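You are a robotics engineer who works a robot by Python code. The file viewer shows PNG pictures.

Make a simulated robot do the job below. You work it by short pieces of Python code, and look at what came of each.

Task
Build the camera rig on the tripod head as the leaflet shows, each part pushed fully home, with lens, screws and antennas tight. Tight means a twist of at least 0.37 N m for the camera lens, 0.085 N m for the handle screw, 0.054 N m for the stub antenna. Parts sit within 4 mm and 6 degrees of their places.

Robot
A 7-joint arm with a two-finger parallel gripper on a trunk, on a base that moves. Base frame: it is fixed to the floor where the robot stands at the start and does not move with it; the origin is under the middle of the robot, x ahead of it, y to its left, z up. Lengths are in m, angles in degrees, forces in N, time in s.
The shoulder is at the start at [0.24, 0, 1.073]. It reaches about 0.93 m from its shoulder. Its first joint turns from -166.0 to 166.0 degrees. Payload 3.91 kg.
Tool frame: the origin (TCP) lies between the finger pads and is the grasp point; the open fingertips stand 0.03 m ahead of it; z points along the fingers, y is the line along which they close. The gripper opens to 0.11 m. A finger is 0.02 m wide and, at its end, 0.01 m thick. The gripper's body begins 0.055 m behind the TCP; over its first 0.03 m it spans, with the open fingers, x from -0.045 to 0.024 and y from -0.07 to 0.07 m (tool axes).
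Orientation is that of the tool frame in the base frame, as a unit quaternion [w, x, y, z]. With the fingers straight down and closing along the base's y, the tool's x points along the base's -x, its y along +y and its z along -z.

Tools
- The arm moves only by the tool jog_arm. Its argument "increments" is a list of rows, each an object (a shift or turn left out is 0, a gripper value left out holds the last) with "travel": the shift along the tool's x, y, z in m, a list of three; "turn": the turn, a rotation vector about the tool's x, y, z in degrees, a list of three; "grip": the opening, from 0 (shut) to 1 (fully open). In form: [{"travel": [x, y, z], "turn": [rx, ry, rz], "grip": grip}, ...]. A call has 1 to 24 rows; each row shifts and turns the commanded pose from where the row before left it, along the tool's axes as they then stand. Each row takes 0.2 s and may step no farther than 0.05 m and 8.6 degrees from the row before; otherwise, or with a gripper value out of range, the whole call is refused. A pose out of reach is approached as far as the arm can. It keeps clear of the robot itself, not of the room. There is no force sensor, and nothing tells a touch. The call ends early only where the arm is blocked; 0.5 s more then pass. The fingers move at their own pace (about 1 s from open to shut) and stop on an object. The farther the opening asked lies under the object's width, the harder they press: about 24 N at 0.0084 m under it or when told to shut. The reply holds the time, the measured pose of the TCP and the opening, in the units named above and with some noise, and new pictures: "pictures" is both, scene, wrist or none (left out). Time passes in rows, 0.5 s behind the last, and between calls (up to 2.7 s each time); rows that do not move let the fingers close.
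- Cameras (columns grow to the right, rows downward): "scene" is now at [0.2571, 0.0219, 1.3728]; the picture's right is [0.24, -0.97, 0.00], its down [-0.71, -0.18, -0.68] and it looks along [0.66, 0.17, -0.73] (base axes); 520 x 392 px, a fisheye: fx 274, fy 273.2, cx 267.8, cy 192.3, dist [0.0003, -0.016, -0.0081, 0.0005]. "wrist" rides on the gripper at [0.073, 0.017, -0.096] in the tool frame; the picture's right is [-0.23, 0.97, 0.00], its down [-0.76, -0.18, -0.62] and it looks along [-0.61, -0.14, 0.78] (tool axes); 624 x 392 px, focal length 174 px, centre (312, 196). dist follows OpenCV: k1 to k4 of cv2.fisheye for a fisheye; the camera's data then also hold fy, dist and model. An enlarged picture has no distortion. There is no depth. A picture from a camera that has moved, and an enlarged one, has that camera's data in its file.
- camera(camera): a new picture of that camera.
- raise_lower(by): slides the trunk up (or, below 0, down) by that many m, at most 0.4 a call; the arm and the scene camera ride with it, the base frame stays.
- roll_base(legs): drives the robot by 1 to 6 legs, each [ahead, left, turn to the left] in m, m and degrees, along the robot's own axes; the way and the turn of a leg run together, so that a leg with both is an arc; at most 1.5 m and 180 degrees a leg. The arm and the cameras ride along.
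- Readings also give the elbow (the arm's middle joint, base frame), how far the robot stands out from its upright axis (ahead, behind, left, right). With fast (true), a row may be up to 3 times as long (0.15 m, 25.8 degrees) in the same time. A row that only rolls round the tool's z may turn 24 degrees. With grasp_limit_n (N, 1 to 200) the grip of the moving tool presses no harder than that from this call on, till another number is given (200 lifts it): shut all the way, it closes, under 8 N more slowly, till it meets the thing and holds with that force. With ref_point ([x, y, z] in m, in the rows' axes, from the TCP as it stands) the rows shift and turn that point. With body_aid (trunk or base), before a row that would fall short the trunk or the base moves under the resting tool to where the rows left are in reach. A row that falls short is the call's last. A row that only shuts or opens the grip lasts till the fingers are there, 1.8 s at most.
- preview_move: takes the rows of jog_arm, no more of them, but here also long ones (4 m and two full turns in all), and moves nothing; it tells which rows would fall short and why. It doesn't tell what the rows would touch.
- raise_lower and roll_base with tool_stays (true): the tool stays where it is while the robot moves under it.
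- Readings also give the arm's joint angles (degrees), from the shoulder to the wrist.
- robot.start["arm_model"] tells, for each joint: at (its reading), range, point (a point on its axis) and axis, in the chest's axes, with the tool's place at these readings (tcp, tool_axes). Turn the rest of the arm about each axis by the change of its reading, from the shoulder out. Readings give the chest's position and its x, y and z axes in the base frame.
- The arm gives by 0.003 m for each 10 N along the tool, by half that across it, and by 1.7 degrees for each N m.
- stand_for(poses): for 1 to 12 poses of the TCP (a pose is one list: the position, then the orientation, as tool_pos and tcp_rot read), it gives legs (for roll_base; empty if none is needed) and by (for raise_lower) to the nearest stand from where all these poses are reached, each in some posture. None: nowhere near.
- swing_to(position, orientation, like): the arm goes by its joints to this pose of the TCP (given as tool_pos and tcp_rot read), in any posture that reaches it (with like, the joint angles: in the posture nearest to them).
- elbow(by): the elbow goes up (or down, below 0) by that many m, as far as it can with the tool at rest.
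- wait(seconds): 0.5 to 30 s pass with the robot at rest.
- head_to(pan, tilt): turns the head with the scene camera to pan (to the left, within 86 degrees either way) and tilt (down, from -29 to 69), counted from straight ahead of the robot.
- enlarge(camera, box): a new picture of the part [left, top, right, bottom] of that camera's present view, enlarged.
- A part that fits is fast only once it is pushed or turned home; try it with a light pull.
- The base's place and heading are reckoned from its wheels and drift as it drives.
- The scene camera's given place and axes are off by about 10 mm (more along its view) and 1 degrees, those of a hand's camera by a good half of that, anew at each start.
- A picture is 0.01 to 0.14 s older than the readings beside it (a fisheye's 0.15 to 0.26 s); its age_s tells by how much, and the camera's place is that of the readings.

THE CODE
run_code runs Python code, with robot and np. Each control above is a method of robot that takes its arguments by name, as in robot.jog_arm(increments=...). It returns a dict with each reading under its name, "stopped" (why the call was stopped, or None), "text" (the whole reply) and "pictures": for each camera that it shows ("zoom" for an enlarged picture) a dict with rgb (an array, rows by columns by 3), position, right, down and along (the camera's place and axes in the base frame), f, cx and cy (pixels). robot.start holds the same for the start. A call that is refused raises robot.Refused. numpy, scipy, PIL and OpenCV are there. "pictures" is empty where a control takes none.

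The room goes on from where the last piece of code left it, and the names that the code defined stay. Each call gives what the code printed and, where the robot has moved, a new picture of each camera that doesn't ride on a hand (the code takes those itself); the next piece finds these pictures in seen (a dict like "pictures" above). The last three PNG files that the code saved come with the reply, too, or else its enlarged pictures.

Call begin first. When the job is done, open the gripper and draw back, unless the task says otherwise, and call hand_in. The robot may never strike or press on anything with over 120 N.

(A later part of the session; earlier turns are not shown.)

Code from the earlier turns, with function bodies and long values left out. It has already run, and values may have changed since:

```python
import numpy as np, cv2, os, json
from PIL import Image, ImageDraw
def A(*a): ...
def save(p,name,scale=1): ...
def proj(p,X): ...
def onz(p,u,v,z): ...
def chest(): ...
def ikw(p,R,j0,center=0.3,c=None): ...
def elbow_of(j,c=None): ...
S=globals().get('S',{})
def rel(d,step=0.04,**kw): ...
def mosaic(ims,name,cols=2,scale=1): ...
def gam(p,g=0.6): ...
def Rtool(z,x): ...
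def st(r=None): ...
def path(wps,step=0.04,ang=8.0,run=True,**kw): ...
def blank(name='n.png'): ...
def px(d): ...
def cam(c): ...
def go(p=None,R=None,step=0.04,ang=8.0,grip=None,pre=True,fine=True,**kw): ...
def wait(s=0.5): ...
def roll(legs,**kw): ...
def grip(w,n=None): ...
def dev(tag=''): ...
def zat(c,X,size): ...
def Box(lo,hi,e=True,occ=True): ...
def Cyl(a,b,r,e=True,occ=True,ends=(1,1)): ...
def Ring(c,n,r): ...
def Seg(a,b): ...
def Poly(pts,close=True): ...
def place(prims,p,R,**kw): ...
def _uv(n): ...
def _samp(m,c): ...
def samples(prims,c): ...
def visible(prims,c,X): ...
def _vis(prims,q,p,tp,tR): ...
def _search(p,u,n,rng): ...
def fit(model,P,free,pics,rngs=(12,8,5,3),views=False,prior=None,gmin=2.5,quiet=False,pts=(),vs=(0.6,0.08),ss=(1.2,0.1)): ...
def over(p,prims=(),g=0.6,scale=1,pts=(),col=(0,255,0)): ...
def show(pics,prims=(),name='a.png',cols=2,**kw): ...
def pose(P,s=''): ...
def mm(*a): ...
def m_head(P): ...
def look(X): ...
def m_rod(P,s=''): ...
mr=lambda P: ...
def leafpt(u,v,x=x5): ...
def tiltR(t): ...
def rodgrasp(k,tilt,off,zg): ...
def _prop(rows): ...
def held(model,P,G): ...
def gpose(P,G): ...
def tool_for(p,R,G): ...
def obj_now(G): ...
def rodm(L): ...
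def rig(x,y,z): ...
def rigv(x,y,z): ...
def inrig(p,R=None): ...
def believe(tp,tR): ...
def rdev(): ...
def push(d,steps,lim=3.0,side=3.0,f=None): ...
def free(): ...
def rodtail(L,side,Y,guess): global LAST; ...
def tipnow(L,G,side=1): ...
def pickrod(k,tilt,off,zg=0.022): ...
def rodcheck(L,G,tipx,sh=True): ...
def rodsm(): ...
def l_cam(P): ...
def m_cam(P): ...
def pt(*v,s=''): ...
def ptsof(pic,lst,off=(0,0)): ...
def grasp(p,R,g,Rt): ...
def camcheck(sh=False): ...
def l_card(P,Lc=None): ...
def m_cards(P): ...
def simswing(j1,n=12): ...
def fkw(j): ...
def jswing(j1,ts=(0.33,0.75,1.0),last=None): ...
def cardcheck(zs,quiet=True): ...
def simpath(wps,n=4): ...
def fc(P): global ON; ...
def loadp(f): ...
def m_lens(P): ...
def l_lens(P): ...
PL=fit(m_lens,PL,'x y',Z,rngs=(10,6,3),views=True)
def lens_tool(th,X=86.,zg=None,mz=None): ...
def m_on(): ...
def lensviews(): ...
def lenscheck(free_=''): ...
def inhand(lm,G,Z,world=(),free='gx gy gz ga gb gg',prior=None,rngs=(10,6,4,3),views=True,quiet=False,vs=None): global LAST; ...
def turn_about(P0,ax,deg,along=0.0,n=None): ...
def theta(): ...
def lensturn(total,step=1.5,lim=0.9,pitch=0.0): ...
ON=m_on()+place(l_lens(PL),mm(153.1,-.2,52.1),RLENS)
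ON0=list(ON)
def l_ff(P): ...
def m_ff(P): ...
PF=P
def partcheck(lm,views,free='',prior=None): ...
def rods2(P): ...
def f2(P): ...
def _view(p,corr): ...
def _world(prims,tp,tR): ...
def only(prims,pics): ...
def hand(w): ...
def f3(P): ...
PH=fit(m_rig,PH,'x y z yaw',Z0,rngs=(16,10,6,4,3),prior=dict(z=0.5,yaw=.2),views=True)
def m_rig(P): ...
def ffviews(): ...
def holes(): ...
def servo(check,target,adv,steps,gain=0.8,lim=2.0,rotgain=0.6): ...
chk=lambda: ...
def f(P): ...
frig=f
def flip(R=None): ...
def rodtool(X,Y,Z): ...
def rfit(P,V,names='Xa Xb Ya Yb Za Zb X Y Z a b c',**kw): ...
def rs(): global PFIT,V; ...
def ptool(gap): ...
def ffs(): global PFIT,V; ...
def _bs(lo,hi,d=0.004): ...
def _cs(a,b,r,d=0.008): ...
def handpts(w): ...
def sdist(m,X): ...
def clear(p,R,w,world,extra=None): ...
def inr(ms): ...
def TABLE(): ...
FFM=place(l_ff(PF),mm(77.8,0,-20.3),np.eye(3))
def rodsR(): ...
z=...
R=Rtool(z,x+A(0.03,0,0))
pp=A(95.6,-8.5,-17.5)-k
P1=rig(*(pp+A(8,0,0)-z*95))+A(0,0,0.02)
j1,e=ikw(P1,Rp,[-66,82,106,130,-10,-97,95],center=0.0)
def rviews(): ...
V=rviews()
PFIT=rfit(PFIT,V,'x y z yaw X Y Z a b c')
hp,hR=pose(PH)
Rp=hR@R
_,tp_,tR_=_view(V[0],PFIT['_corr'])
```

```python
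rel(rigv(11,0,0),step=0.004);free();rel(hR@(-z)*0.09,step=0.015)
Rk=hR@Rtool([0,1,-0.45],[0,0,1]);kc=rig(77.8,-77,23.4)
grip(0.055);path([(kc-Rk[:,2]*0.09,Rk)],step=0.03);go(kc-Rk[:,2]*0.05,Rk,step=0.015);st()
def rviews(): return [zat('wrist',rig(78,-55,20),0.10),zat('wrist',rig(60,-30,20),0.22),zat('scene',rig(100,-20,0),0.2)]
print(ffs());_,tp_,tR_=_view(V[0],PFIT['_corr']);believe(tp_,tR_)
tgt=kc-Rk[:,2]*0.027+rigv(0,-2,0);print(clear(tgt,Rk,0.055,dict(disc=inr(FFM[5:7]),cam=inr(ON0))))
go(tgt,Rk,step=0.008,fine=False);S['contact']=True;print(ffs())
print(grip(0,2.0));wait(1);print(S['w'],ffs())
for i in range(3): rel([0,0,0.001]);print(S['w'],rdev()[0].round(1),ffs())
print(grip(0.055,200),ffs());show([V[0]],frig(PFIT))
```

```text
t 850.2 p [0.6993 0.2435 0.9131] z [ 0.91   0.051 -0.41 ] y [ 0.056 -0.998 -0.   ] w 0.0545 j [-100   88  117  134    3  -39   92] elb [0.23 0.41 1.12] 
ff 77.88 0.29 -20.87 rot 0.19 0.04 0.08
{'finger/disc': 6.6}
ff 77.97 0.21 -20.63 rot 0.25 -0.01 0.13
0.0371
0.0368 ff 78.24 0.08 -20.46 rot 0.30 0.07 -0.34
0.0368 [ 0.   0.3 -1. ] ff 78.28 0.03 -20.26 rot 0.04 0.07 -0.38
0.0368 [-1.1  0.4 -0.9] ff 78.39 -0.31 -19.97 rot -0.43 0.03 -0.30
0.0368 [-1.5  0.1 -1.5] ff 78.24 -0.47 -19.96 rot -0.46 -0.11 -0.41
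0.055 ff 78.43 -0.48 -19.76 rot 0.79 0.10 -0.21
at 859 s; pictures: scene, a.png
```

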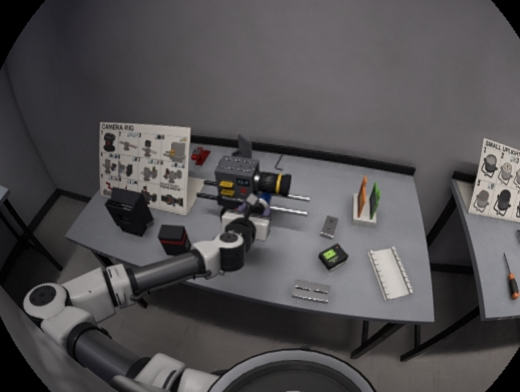

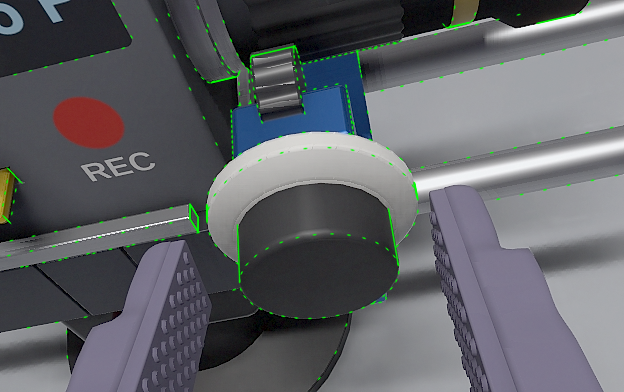

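```python
free();rel(-Rk[:,2]*0.06,step=0.015);grip(0)
def rviews(): return [zat('wrist',rig(85,-35,0),0.11),zat('wrist',rig(60,-20,20),0.22),zat('scene',rig(80,-20,0),0.24)]
path([(rig(*(pp+A(8,0,0)-z*95))+A(0,0,0.02),Rp)],step=0.03)
go(rig(*(pp+A(7,0,0)-z*55)),Rp,step=0.015);print(ffs());_,tp_,tR_=_view(V[0],PFIT['_corr']);believe(tp_,tR_)
go(rig(*(pp+A(6,0,1)-z*15)),Rp,step=0.01,fine=False);print(ffs());_,tp_,tR_=_view(V[0],PFIT['_corr']);believe(tp_,tR_);S['contact']=True
go(rig(*(pp+A(5,0,0.5))),Rp,step=0.005,fine=False);print(rdev(),ffs())
push([-1,0,0],[3,1.5,1,1,1,1,1,1.5],lim=4.0,f=ffs)
rel(rigv(9,0,0),step=0.004);print(ffs());free();go(rig(*(pp+A(7,0,0)-z*55)),Rp,step=0.015);print(ffs());blank()
```

```text
ff 78.40 -0.19 -20.46 rot 0.66 -0.08 0.07
ff 78.27 -0.03 -20.63 rot 0.60 -0.32 0.10
(array([ 1.0217, -0.3262,  0.9507]), array([-0.1915,  0.0951,  0.0387])) ff 78.39 0.19 -20.75 rot 0.67 -0.16 -0.21
  in 3.0 dev [0.4 0.3 1. ] rot [-0.18  0.01  0.1 ] w 0.0 ff 78.32 0.26 -20.73 rot 0.71 -0.16 -0.23
  in 4.5 dev [0.7 0.9 0.2] rot [-0.19  0.1   0.1 ] w 0.0 ff 78.31 0.36 -20.85 rot 0.84 -0.07 -0.35
  in 5.5 dev [0.2 0.9 1.2] rot [-0.25  0.1   0.11] w 0.0 ff 78.20 0.31 -20.91 rot 0.78 -0.14 -0.15
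  in 6.5 dev [0.9 0.8 1.2] rot [-0.23  0.07  0.02] w 0.0 ff 78.01 0.24 -20.79 rot 0.82 -0.21 -0.09
  in 7.5 dev [1.4 0.8 0.6] rot [-0.25 -0.01  0.09] w 0.0 ff 77.99 0.28 -20.78 rot 0.82 -0.28 -0.06
  in 8.5 dev [2.  1.  0.9] rot [-0.21 -0.38 -0.41] w 0.0 ff 78.04 0.38 -20.70 rot 0.85 -0.33 -0.07
  in 9.5 dev [2.9 0.9 0.8] rot [-0.21 -0.42 -0.49] w 0.0 ff 78.13 0.44 -20.69 rot 0.92 -0.33 -0.12
  in 11.0 dev [4.  1.8 1.5] rot [-0.14 -0.43 -0.72] w 0.0 ff 77.99 0.52 -20.67 rot 1.08 -0.27 -0.12
  stop: lag
ff 77.92 0.38 -20.69 rot 0.96 -0.19 -0.02
ff 77.87 -0.08 -20.43 rot 0.81 -0.13 0.30
at 877 s; pictures: scene, n.png
```

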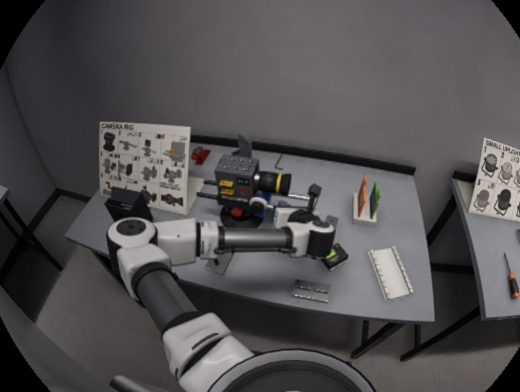

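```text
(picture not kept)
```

```python
_,tp_,tR_=_view(V[0],PFIT['_corr']);believe(tp_,tR_)
go(rig(*(pp+A(6,0,1)-z*15)),Rp,step=0.01,fine=False);print(ffs());_,tp_,tR_=_view(V[0],PFIT['_corr']);believe(tp_,tR_);S['contact']=True
go(rig(*(pp+A(4,0,-0.5))),Rp,step=0.005,fine=False);print(rdev(),ffs())
push([-1,0,0],[4,3,2,1.5,1.5,1.5,1.5,1.5],lim=8.0,f=ffs)
rel(rigv(14,0,0),step=0.004);print(ffs());free();go(rig(*(pp+A(7,0,0)-z*55)),Rp,step=0.015);print(ffs());blank()
```

```text
ff 77.97 0.11 -20.49 rot 0.89 -0.26 0.29
(array([-1.6068, -0.681 , -1.6643]), array([0.3175, 0.0003, 0.0125])) ff 77.98 0.29 -20.60 rot 0.84 -0.20 0.03
  in 4.0 dev [-0.3 -0.1  0.6] rot [ 0.26  0.04 -0.07] w 0.0 ff 77.82 0.25 -20.57 rot 0.92 -0.18 0.10
  in 7.0 dev [ 2.6 -0.8  0.4] rot [ 0.36 -0.04 -0.23] w 0.0 ff 77.86 0.35 -20.75 rot 0.85 -0.20 0.00
  in 9.0 dev [ 3.8 -0.1  0.8] rot [ 0.39 -0.15 -0.55] w 0.0 ff 77.70 0.22 -20.65 rot 0.95 -0.26 0.16
  in 10.5 dev [ 5.1 -1.6  0.3] rot [ 0.38 -0.37 -0.87] w 0.0 ff 77.89 0.29 -20.66 rot 0.84 -0.19 0.03
  in 12.0 dev [ 5.  -1.1 -0.1] rot [ 0.36 -0.44 -1.06] w 0.0 ff 77.85 0.32 -20.55 rot 0.81 -0.23 0.07
  in 13.5 dev [ 6.3 -1.2 -0.1] rot [ 0.36 -0.51 -1.22] w 0.0 ff 77.88 0.35 -20.52 rot 0.84 -0.24 0.07
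  in 15.0 dev [ 7.8 -0.9  0.3] rot [ 0.34 -0.63 -1.34] w 0.0 ff 77.94 0.38 -20.54 rot 0.87 -0.30 0.01
  in 16.5 dev [ 9.3 -0.9  0.5] rot [ 0.33 -0.7  -1.48] w 0.0 ff 77.87 0.38 -20.55 rot 0.94 -0.29 0.04
  stop: lag
ff 77.98 0.13 -20.43 rot 0.98 -0.10 -0.11
ff 77.86 -0.30 -20.46 rot 0.87 -0.08 0.26
at 888 s; pictures: scene, n.png
```

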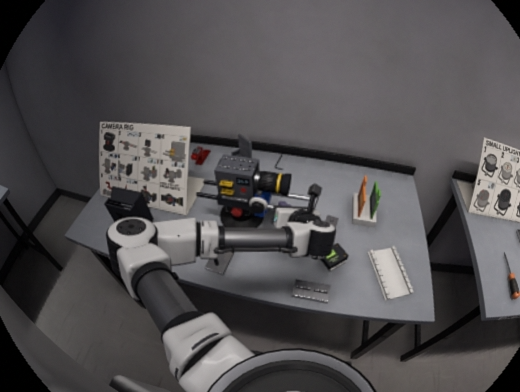

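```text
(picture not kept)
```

```python
go(rig(*(pp+A(40,0,25)-z*120)),Rp,step=0.02);grip(0.1)
V=[zat('wrist',rig(190,0,-20),0.11),zat('wrist',rig(80,-15,0),0.13),zat('wrist',rig(80,0,10),0.25),zat('scene',rig(170,0,-10),0.16),zat('scene',rig(30,0,10),0.26)]
PFIT=rfit(dict(PFIT,Xa=215,Xb=215,Ya=30,Yb=-30,Za=-20.5,Zb=-20.5),V);show([V[0],V[1]],frig(PFIT))
```

```text
fit n 4344 med 0.41 inl 0.88 | Xa=215.82(0.29) Xb=215.99(0.69) Ya=28.46(0.93) Yb=-30.78(1.12) Za=-17.27(1.07) Zb=-17.16(1.98) X=78.07(0.20) Y=-0.59(0.16) Z=-20.37(0.21) a=0.71(0.13) b=-0.19(0.16) c=0.20(0.16)
   ('s', 27, 610) [-1.2  -0.67  1.49 -0.   -0.01 -0.03]
   ('v', 610) [-0.41 -0.99 -0.22 -0.01 -0.04  0.02]
at 892 s; pictures: scene, a.png
```

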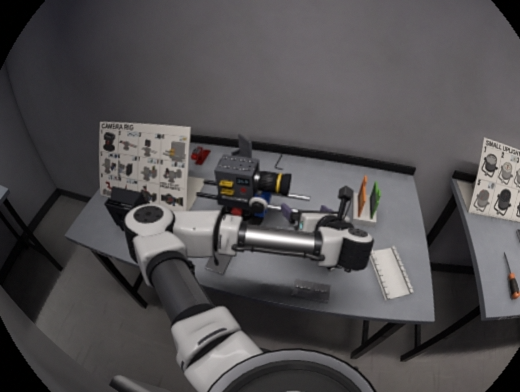

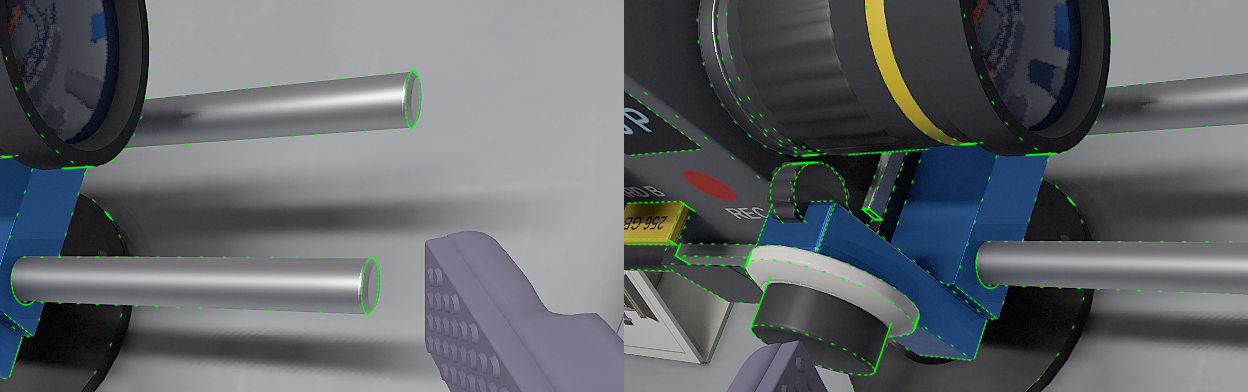

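View keep/leaf_right.jpg

```text
The path keep/leaf_right.jpg is not an absolute path, it should start with `/`. Maybe you meant /keep/leaf_right.jpg?
```

```python
import os
import inspect
print(os.getcwd())
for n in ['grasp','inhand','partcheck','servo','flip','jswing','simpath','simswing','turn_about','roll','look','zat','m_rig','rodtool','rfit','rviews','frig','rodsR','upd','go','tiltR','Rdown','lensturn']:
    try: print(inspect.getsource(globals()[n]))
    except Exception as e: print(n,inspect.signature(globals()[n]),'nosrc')
Image.open('keep/leaf_right.jpg').save('a.png');Image.open('keep/leaf_left.jpg').save('b.png')
```

```text
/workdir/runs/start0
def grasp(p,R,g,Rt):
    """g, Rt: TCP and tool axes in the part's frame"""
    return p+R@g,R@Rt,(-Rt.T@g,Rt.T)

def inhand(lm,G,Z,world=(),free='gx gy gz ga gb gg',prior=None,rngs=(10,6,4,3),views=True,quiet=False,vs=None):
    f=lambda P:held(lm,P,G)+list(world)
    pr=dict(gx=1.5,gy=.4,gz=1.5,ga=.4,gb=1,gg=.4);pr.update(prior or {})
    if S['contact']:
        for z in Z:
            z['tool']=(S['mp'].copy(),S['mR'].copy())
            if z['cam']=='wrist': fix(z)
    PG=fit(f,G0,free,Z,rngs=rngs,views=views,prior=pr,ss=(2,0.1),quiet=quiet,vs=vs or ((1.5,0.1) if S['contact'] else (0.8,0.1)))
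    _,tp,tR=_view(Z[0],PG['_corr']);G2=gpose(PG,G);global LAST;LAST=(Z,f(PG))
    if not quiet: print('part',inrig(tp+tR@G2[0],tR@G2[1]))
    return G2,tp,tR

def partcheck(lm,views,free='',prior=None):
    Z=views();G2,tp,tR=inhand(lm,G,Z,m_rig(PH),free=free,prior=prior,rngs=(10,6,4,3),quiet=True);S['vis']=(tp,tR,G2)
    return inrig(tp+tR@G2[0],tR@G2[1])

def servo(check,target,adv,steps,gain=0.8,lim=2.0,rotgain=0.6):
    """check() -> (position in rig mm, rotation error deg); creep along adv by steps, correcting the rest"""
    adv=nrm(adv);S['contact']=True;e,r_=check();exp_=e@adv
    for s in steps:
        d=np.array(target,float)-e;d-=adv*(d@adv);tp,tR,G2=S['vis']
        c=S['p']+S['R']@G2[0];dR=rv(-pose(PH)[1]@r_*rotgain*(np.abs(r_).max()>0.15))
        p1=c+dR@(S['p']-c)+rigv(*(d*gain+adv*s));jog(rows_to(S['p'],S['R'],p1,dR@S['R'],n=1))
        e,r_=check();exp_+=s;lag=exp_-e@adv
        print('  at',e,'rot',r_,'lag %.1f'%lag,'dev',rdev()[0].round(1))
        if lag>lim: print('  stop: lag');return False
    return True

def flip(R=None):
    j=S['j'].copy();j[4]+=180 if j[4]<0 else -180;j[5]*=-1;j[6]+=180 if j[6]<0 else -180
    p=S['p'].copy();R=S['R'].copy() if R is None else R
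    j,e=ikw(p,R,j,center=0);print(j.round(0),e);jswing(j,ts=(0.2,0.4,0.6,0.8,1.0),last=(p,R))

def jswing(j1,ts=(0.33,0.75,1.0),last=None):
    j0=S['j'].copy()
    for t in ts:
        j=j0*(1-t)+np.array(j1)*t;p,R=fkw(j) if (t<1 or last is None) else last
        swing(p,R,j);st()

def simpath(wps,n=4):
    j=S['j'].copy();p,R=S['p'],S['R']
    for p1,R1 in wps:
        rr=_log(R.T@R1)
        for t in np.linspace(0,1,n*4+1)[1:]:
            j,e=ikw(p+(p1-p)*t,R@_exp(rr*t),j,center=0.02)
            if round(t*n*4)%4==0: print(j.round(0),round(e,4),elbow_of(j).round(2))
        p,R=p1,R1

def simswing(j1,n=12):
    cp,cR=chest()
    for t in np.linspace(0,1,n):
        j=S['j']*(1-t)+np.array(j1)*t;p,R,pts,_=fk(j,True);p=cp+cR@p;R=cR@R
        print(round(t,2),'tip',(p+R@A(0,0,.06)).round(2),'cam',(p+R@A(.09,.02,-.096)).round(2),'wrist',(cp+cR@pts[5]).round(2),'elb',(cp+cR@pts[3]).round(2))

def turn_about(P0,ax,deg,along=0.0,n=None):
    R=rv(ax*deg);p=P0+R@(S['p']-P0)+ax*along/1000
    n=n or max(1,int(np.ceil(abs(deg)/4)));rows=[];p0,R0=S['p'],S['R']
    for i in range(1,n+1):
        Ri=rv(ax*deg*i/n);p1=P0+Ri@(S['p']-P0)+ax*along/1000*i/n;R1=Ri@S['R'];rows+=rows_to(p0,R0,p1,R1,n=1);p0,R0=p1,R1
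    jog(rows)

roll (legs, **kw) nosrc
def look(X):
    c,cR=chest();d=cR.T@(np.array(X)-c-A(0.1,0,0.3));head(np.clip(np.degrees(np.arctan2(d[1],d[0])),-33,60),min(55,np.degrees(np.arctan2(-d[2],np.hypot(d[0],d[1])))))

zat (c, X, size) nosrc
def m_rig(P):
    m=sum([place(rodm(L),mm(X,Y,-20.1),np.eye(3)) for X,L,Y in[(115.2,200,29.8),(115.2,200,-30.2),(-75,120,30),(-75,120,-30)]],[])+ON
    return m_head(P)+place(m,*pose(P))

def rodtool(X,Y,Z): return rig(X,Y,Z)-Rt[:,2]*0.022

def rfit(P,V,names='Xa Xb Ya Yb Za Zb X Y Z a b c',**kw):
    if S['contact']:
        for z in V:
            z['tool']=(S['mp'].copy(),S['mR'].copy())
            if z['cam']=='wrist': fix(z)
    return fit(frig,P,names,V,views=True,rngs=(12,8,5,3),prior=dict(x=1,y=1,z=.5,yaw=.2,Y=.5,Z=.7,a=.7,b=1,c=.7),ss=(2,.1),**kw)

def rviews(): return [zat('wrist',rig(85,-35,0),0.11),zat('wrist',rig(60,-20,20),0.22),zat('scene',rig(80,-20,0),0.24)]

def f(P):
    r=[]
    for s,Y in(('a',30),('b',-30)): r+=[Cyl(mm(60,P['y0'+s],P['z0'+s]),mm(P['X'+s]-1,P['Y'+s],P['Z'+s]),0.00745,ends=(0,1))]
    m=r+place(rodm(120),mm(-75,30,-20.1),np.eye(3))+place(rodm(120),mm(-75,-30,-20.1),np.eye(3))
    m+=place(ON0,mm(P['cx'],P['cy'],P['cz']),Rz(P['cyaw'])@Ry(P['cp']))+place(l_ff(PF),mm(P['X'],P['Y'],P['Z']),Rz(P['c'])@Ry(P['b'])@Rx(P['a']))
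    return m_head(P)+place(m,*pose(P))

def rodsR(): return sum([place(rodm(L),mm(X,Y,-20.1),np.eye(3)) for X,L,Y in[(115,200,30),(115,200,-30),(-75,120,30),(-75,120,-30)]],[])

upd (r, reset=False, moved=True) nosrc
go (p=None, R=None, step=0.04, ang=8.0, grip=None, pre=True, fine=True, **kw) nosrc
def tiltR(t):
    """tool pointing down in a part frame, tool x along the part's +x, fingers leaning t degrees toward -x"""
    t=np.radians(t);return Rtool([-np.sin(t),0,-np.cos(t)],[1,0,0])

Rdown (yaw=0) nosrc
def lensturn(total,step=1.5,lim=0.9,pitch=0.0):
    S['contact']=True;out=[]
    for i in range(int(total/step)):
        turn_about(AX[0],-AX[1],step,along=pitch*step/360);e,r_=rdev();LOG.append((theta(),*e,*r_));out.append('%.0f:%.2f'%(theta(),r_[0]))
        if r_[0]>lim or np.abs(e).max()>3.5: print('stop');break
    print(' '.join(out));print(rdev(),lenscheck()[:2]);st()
at 892 s; pictures: a.png, b.png
```

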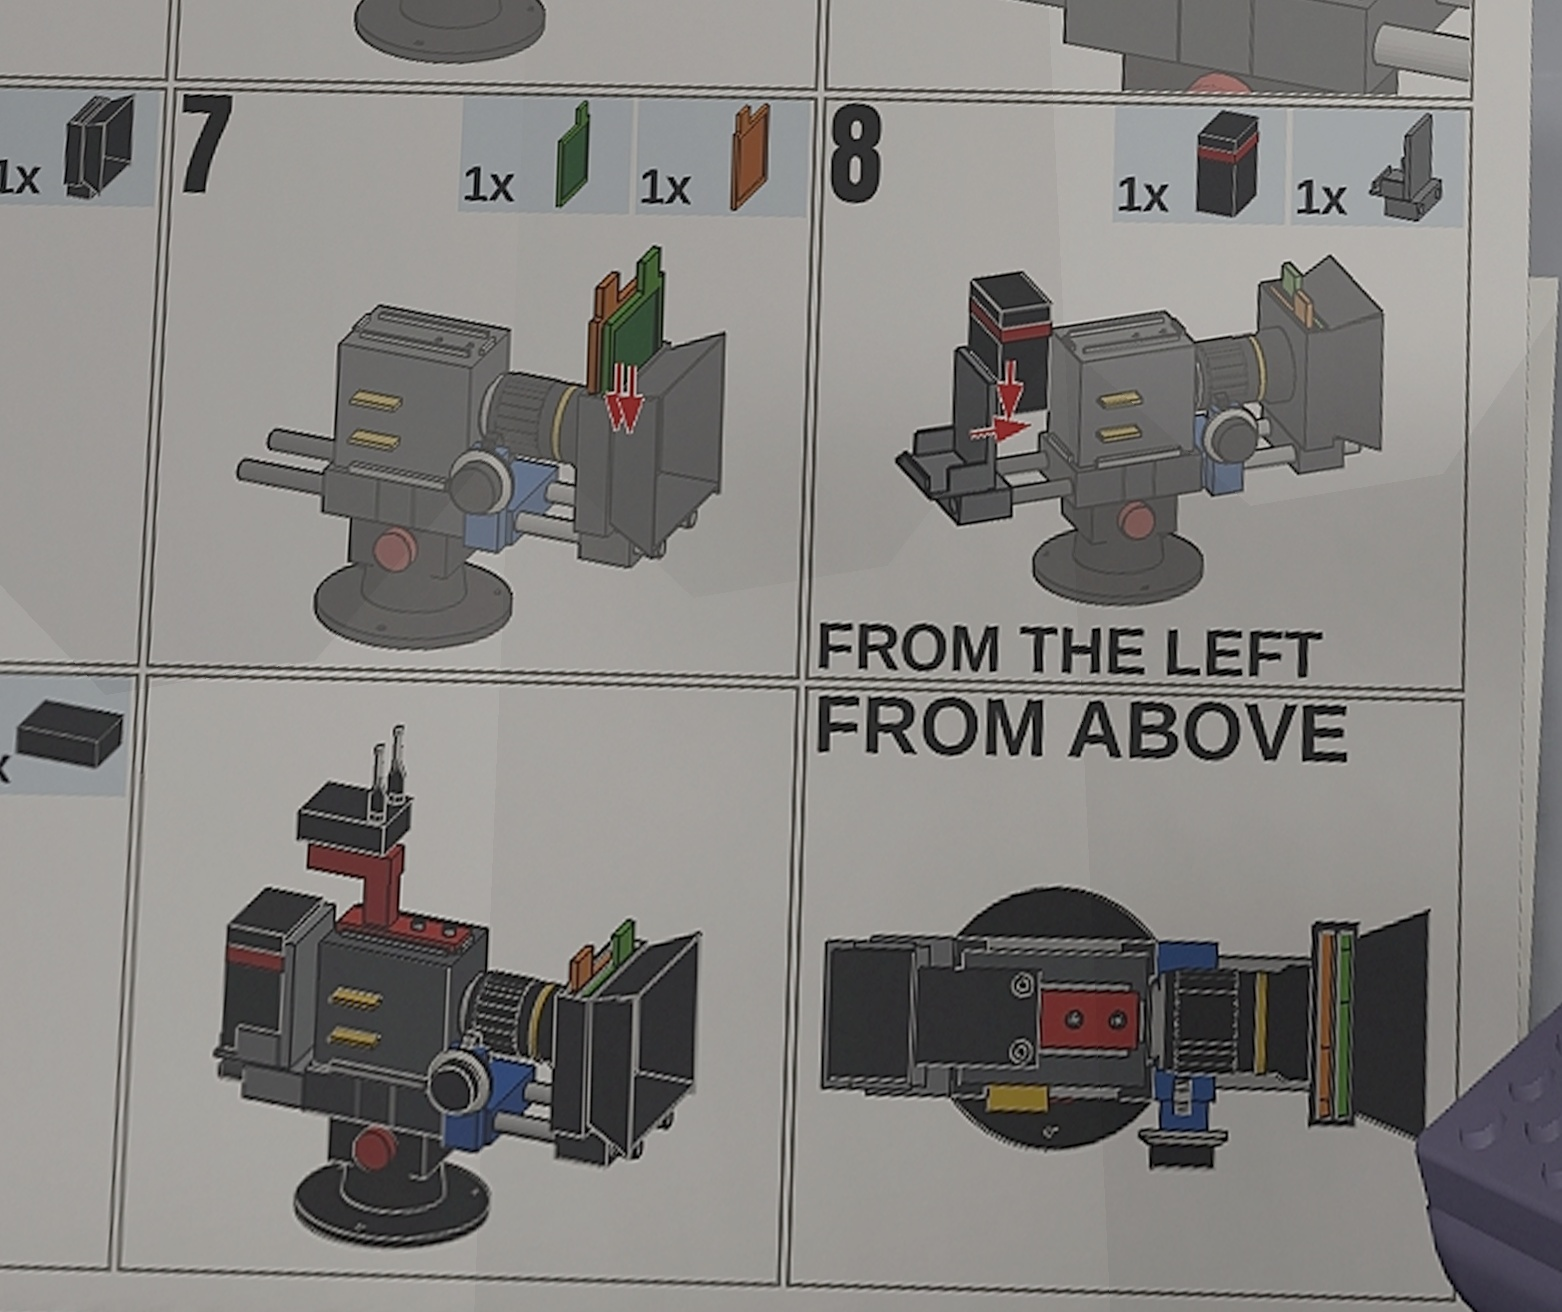

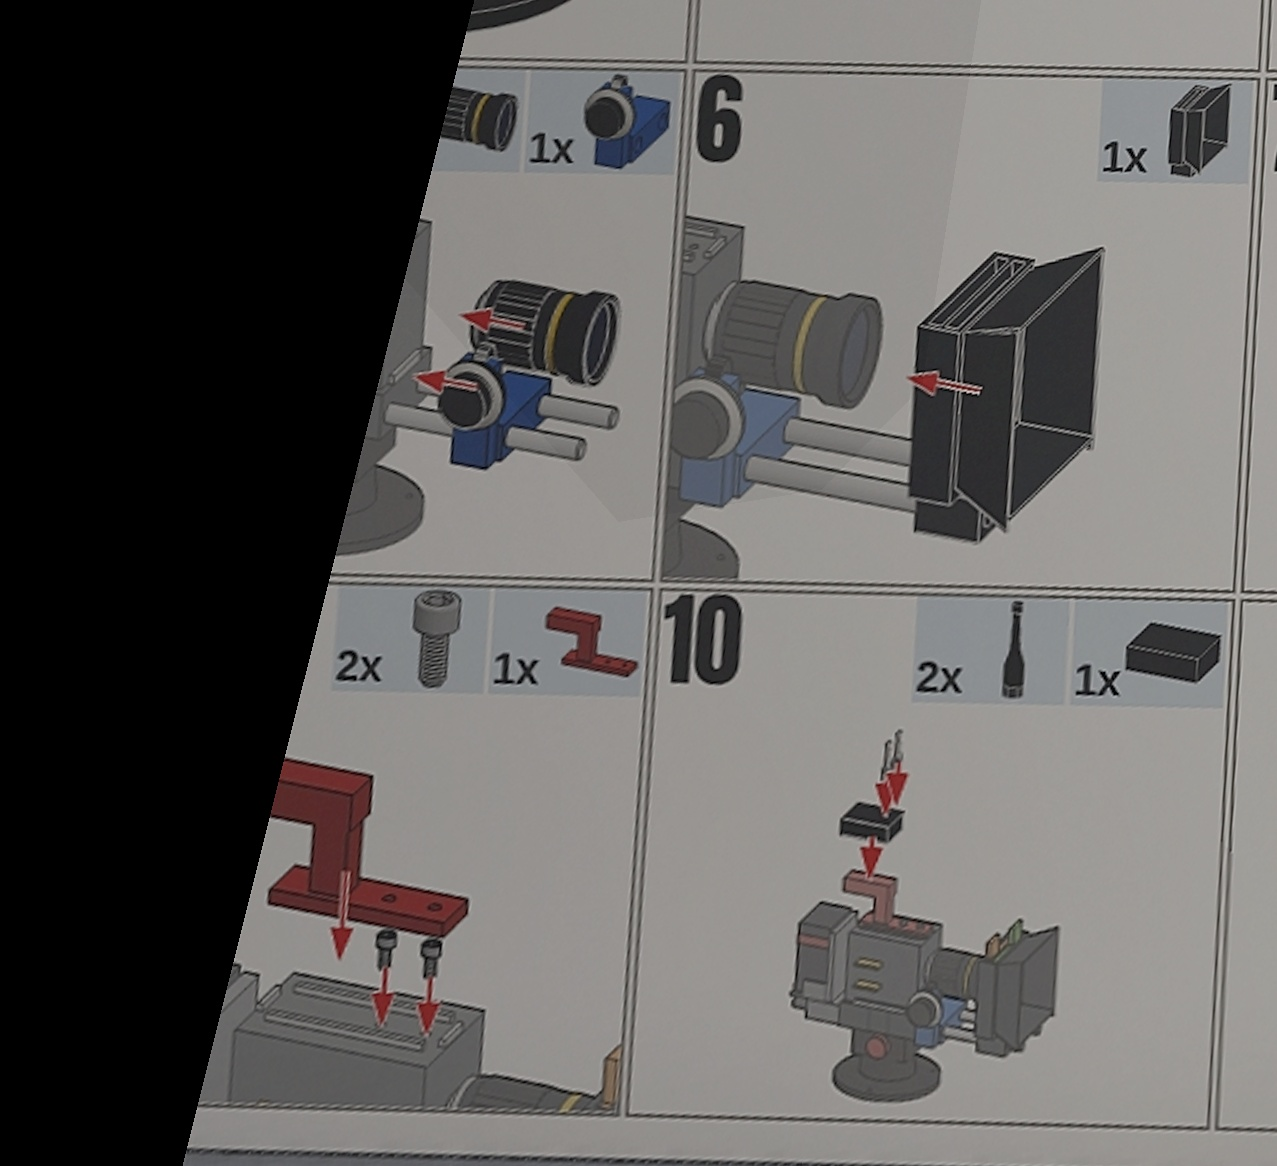

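```python
print({k:round(v,1) for k,v in PF.items() if k!='_corr'})
print({k:round(v,1) for k,v in PL.items() if k!='_corr'})
print({k:round(v,2) for k,v in PFIT.items() if k!='_corr'})
print({k:round(v,2) for k,v in PH.items() if k!='_corr'})
st();print(inrig(S['p'],S['R']),S['contact'])
a=cam('scene');b=cam('wrist');mosaic([gam(a),gam(b)],'a.png',2,1.4)
```

```text
{'x': 987.3, 'y': 131.5, 'z': 762.0, 'yaw': 184.3, 'T': 35.5, 'W': 89.6, 'zb': 12.5, 'zt': 13.9, 'hr': 7.8, 'ut': 27.3, 'uo': 61.5, 'ub': 11.4, 'uh': 64.7, 'kz': 43.5, 'd1': 66.1, 'dr': 25.8, 'k1': 82.9, 'kr': 18.6, 'g0': -6.6, 'g1': 3.5, 'gey': 41.8, 'gez': 62.3, 'gr': 9.6}
{'x': 658.6, 'y': 135.6, 'z': 749.3, 'r0': 32.7, 'z0': 10.0, 'r1': 28.9, 'z1': 26.9, 'z2': 32.5, 'r2': 29.5, 'z6': 44.0, 'z7': 78.0, 'r3': 27.8, 'z3': 86.7, 'z4': 90.6, 'r4': 21.5, 'z5': 96.6}
{'x': 817.33, 'y': 328.09, 'z': 869.15, 'yaw': -86.79, 'L': 120.0, 'W': 90.0, 'H': 35.0, 'hy': 30.0, 'hz': 20.25, 'hr': 7.9, 'px': 30.0, 'py': 20.0, 'sl': 39.64, 'si': 39.12, 'so': 44.72, 'ei': 56.34, 'eo': 59.83, 'el': 24.75, 'rh': 6.51, 'T': 117.74, 'dh': 5.93, 'dr': 74.77, 'X': 78.07, 'Y': -0.59, 'Z': -20.37, 'a': 0.71, 'Xa': 215.82, 'Xb': 215.99, 'Ya': 28.46, 'Yb': -30.78, 'Za': -17.27, 'Zb': -17.16, 'cx': -0.19, 'cy': -0.03, 'cz': -0.04, 'cyaw': 0.23, 'cp': -0.0, 'b': -0.19, 'c': 0.2, 'y0a': 29.82, 'y0b': -30.11, 'z0a': -20.42, 'z0b': -20.48}
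{'x': 817.33, 'y': 328.09, 'z': 869.15, 'yaw': -86.79, 'L': 120.0, 'W': 90.0, 'H': 35.0, 'hy': 30.0, 'hz': 20.25, 'hr': 7.9, 'px': 30.0, 'py': 20.0, 'sl': 39.64, 'si': 39.12, 'so': 44.72, 'ei': 56.34, 'eo': 59.83, 'el': 24.75, 'rh': 6.51, 'T': 117.74, 'dh': 5.93, 'dr': 74.77}
t 892.4 p [0.7166 0.1064 0.9502] z [ 0.73   0.513 -0.452] y [ 0.438 -0.858 -0.268] w 0.1 j [ -60   83  106  136  -14 -108   91] elb [0.46 0.35 1.09] 
(array([ 215.68, -112.98,   81.01]), array([-72.6 , -93.68, -25.29])) False
at 892 s; pictures: a.png
```

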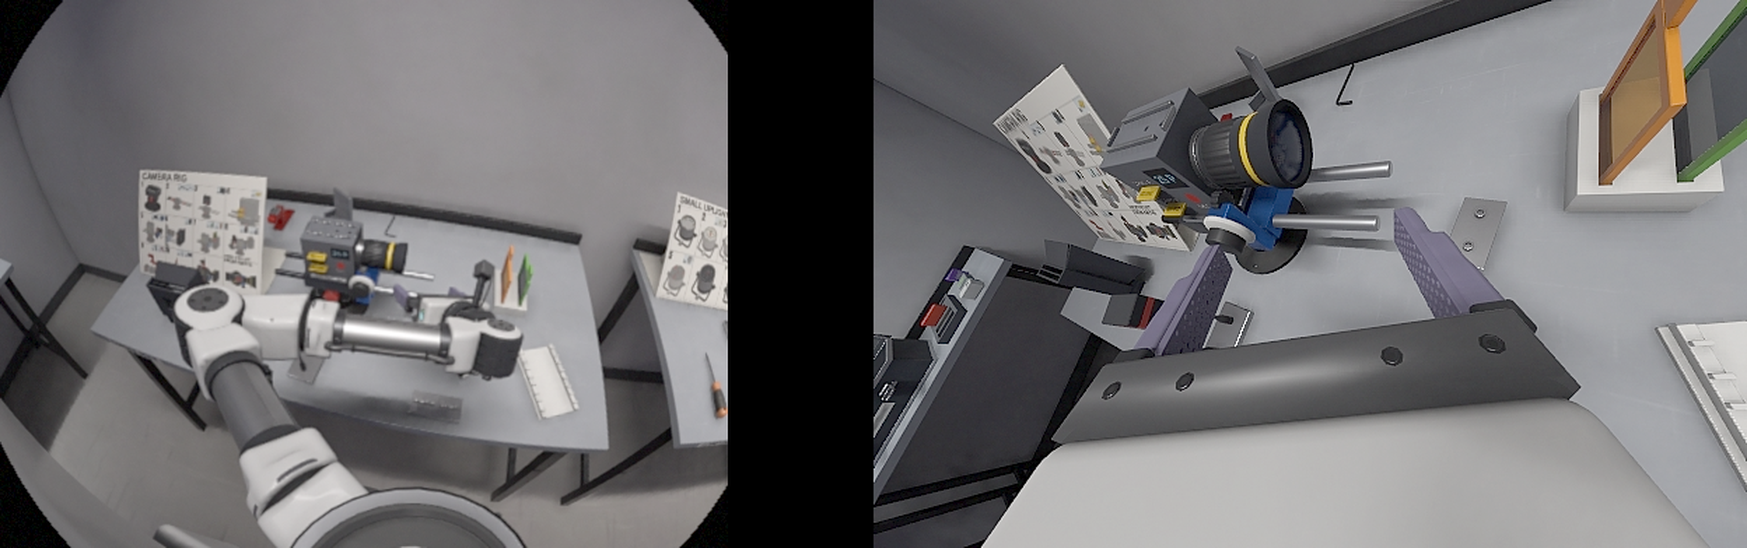

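```python
hp,hR=pose(PH)
s=np.radians(15);Rs_=Rtool([0,np.cos(s),-np.sin(s)],[0,0,1]);Rs=hR@Rs_
tip=A(78,-50,-20);ps=lambda back,dX=0,dZ=0:rig(*(tip+A(dX,0,dZ)-Rs_[:,2]*(30+back)))
FFM=place(l_ff(PF),mm(78,0,-20.1),np.eye(3))
W0={'head':m_head(PH),'on':inr(ON),'rods':inr(rodsR()),'ff':inr(FFM),'table':TABLE(),'ant':[Box([.60,.29,.75],[.67,.37,.83])],'bat':[Box([.57,.43,.75],[.67,.52,.845])]}
print(clear(ps(0),Rs,0.045,W0),clear(ps(60),Rs,0.045,W0))
wps=[(ps(80,dZ=50),Rs),(ps(60),Rs),(ps(0),Rs)]
print(path(wps,run=False));simpath(wps)
z=zat('scene',A(.635,.33,.78),0.2);save(gam(z),'a.png')
```

```text
{'finger/head': 2.3, 'finger/on': 13.4, 'finger/rods': 11.9, 'finger/ff': 5.4, 'body/ant': 19.9} {'finger/ff': 24.5}
every row is in reach
[-73.  83. 111. 141.  -5. -94.  93.] 0.0 [0.39 0.38 1.09]
[-89.  79. 114. 143.   4. -76.  99.] 0.0 [0.3  0.4  1.06]
[-102.   78.  117.  142.   10.  -55.  100.] 0.0 [0.21 0.4  1.05]
[-113.   78.  118.  138.   15.  -34.   97.] 0.0 [0.15 0.39 1.05]
[-112.   76.  119.  136.   17.  -34.   96.] 0.0 [0.15 0.39 1.04]
[-112.   74.  121.  134.   20.  -33.   96.] 0.0 [0.16 0.38 1.03]
[-111.   73.  122.  132.   22.  -33.   95.] 0.0 [0.16 0.38 1.02]
[-110.   71.  122.  130.   24.  -32.   95.] 0.0 [0.17 0.38 1.01]
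[-108.   70.  121.  128.   23.  -32.   94.] 0.0 [0.18 0.38 1.01]
[-106.   69.  120.  126.   23.  -32.   95.] 0.0 [0.2  0.38 1.  ]
[-103.   68.  119.  123.   22.  -32.   95.] 0.0 [0.21 0.38 0.99]
[-101.   67.  118.  121.   21.  -32.   96.] 0.0 [0.22 0.38 0.99]
at 892 s; pictures: scene, a.png
```

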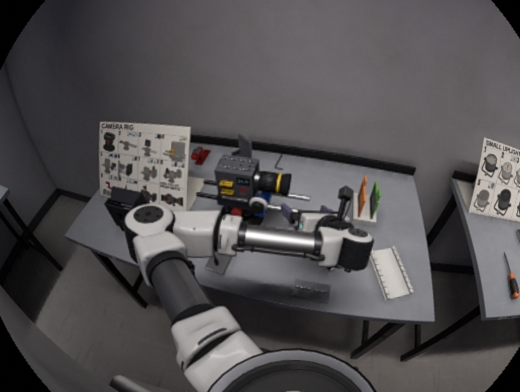

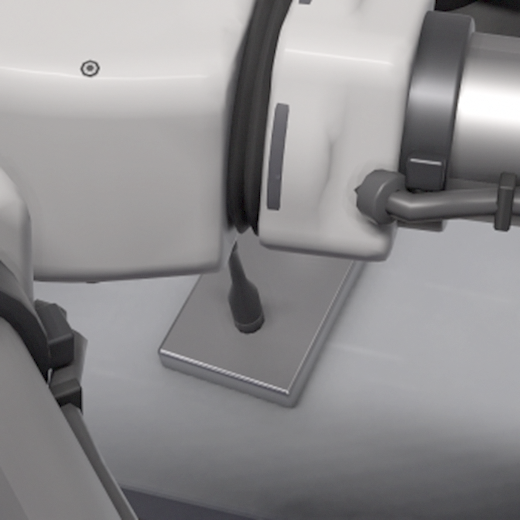

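```python
grip(0.05);path([(ps(80,dZ=50),Rs)]);st()
a=cam('scene');b=cam('wrist');z=zat('scene',A(.635,.33,.78),0.2);z2=zat('wrist',rig(78,-50,0),0.25)
show([z,z2],inr([Box(mm(-1,-1,-1),mm(1,1,1))])+W0['ant'],'a.png');mosaic([gam(a),gam(b)],'b.png',2,1.4)
```

```text
t 895.5 p [0.6655 0.2432 0.9284] z [ 0.964  0.058 -0.26 ] y [ 0.061 -0.998  0.004] w 0.0506 j [-107   88  122  138   27  -38   77] elb [0.18 0.41 1.12]
at 896 s; pictures: scene, a.png, b.png
```

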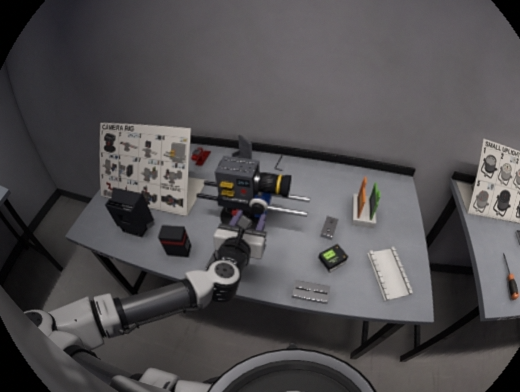

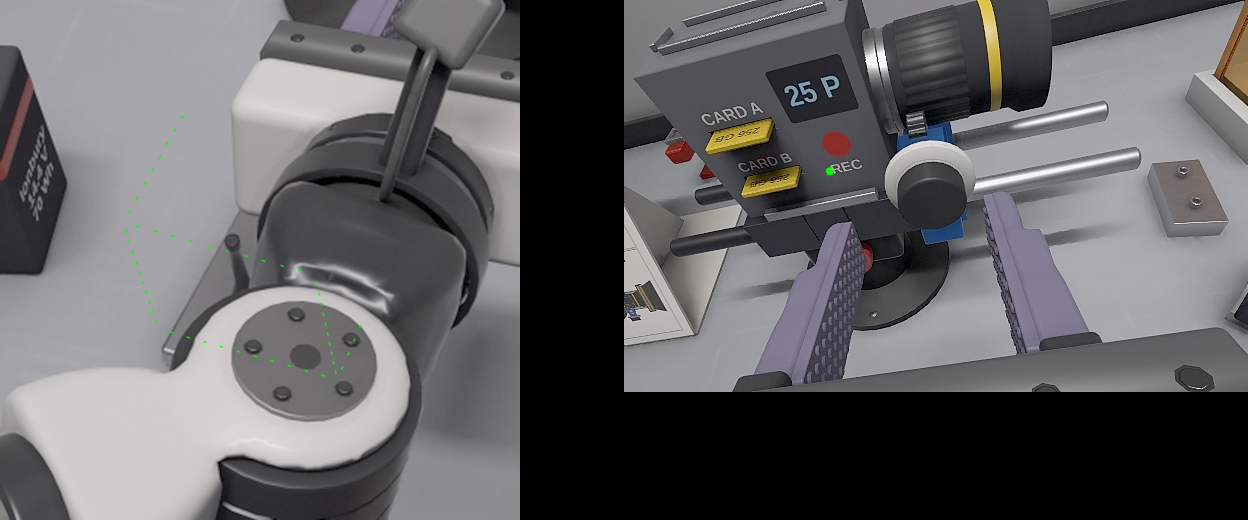

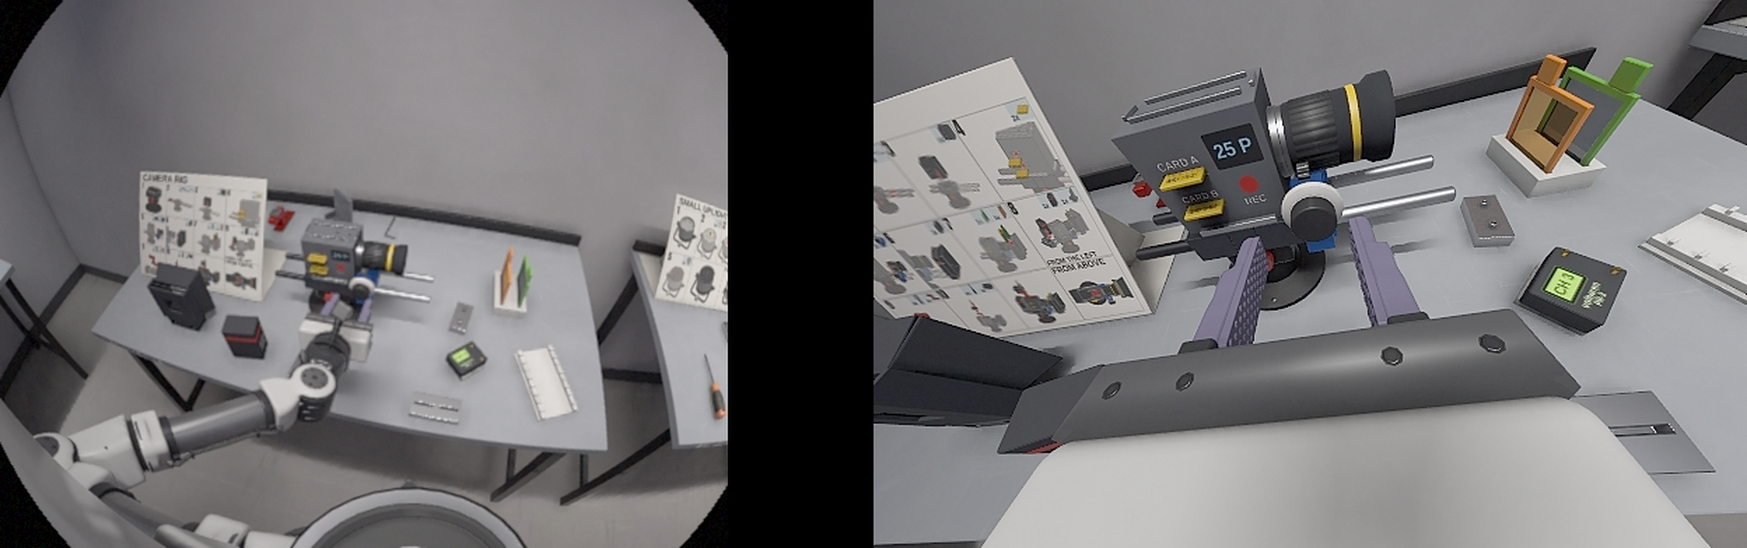

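```python
b0=onz(z,248,322,0.760);print(b0,[ (h,proj(z,b0+A(0,0,h)).round(0)) for h in (0.04,0.05,0.06)])
V=[zat('wrist',rig(78,-50,0),0.12),zat('wrist',rig(150,0,0),0.2),zat('wrist',rig(20,-30,30),0.25),zat('scene',rig(120,-20,0),0.24),zat('scene',rig(0,-20,20),0.24)]
PFIT.update(Za=-20,Zb=-20,Ya=30,Yb=-30)
PFIT=rfit(PFIT,V,'x y z yaw Xa Xb Ya Yb Za Zb X Y Z a b c');show(V[:4],frig(PFIT),'a.png')
```

```text
[0.6087 0.3319 0.76  ] [(0.04, array([234., 270.])), (0.05, array([231., 256.])), (0.06, array([227., 243.]))]
fit n 5328 med 0.4 inl 0.89 | x=818.37(0.52) y=328.38(0.52) z=869.11(0.38) yaw=-86.73(0.08) Xa=215.98(0.30) Xb=216.07(0.32) Ya=31.93(0.98) Yb=-28.18(0.77) Za=-20.67(0.73) Zb=-20.98(0.71) X=77.99(0.17) Y=-0.78(0.27) Z=-20.13(0.30) a=0.81(0.19) b=0.13(0.12) c=0.05(0.14)
   ('s', 27, 611) [-0.33 -0.24  1.5  -0.02 -0.05  0.03]
   ('v', 611) [-0.34 -0.08 -0.07  0.04  0.05 -0.02]
at 896 s; pictures: a.png
```

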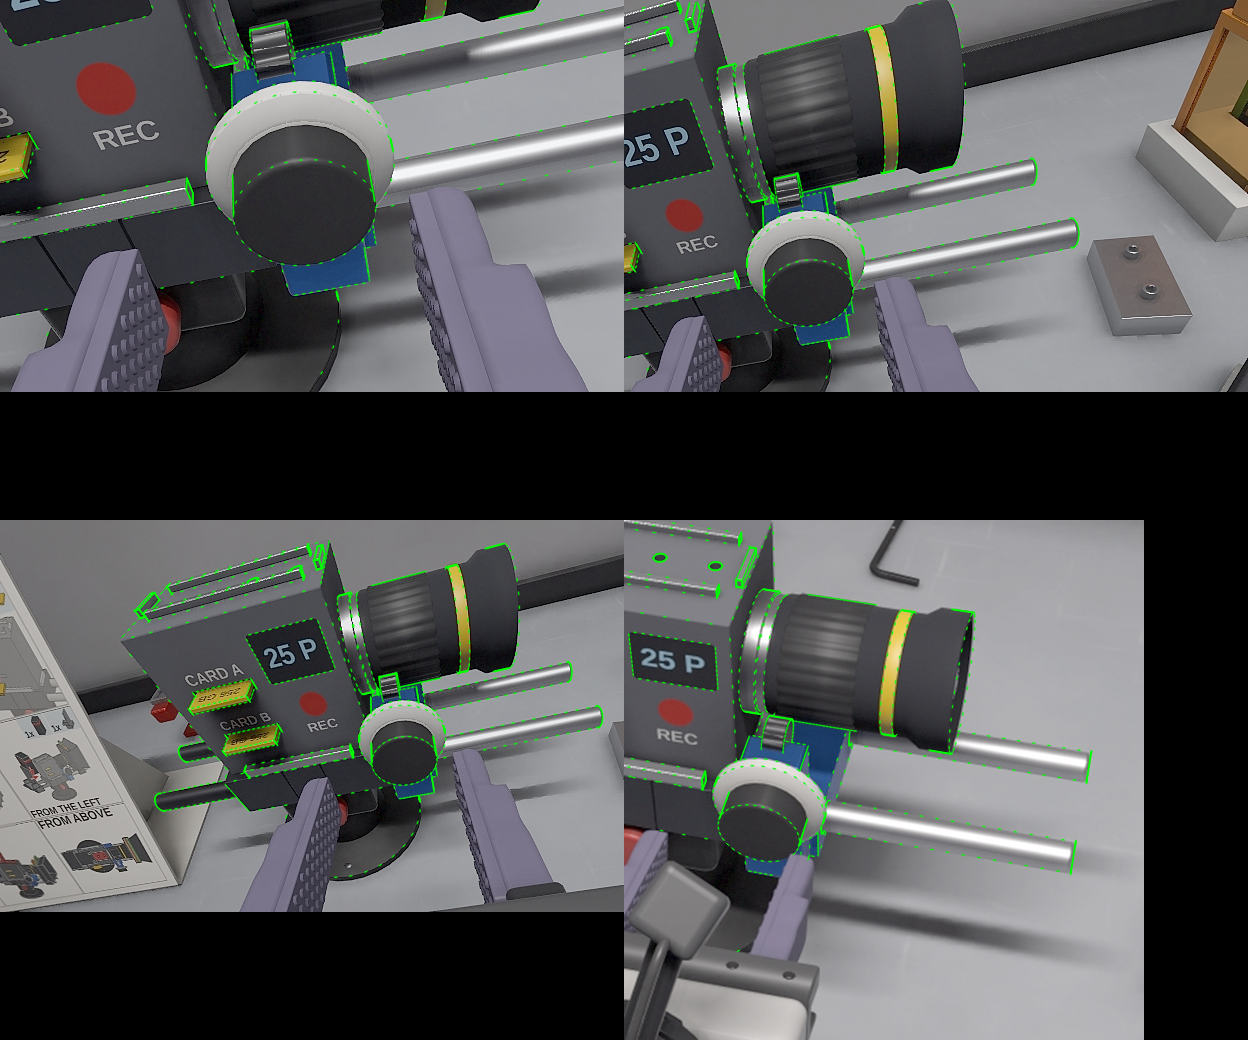

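```python
PH.update({k:PFIT[k] for k in('x','y','z','yaw')});hp,hR=pose(PH);Rs=hR@Rs_
path([(ps(50,dZ=10),Rs),(ps(25),Rs)]);go(ps(12),Rs);st()
def rviews(): return [zat('wrist',rig(72,-55,15),0.09),zat('wrist',rig(70,-30,30),0.2),zat('scene',rig(78,-45,20),0.12)]
V=rviews();PFIT=rfit(PFIT,V,'x y z yaw X Y Z a b c');show(V,frig(PFIT),'a.png');print(inrig(S['p']+S['R'][:,2]*.03))
```

```text
t 898.0 p [0.7324 0.2453 0.8598] z [ 0.964  0.056 -0.26 ] y [ 0.059 -0.998  0.002] w 0.0506 j [-97  77 123 123  30 -37  78] elb [0.24 0.4  1.05] 
fit n 2253 med 0.41 inl 0.86 | x=818.26(0.52) y=329.08(0.51) z=869.18(0.38) yaw=-86.80(0.08) X=78.04(0.20) Y=-0.91(0.23) Z=-20.46(0.25) a=0.56(0.18) b=0.06(0.13) c=0.11(0.17)
   ('s', 27, 614) [-0.09  0.04  1.59  0.03 -0.   -0.02]
   ('v', 614) [ 0.05 -0.26 -0.25 -0.1  -0.01  0.02]
[ 78.03 -61.57 -17.04]
at 898 s; pictures: scene, a.png
```

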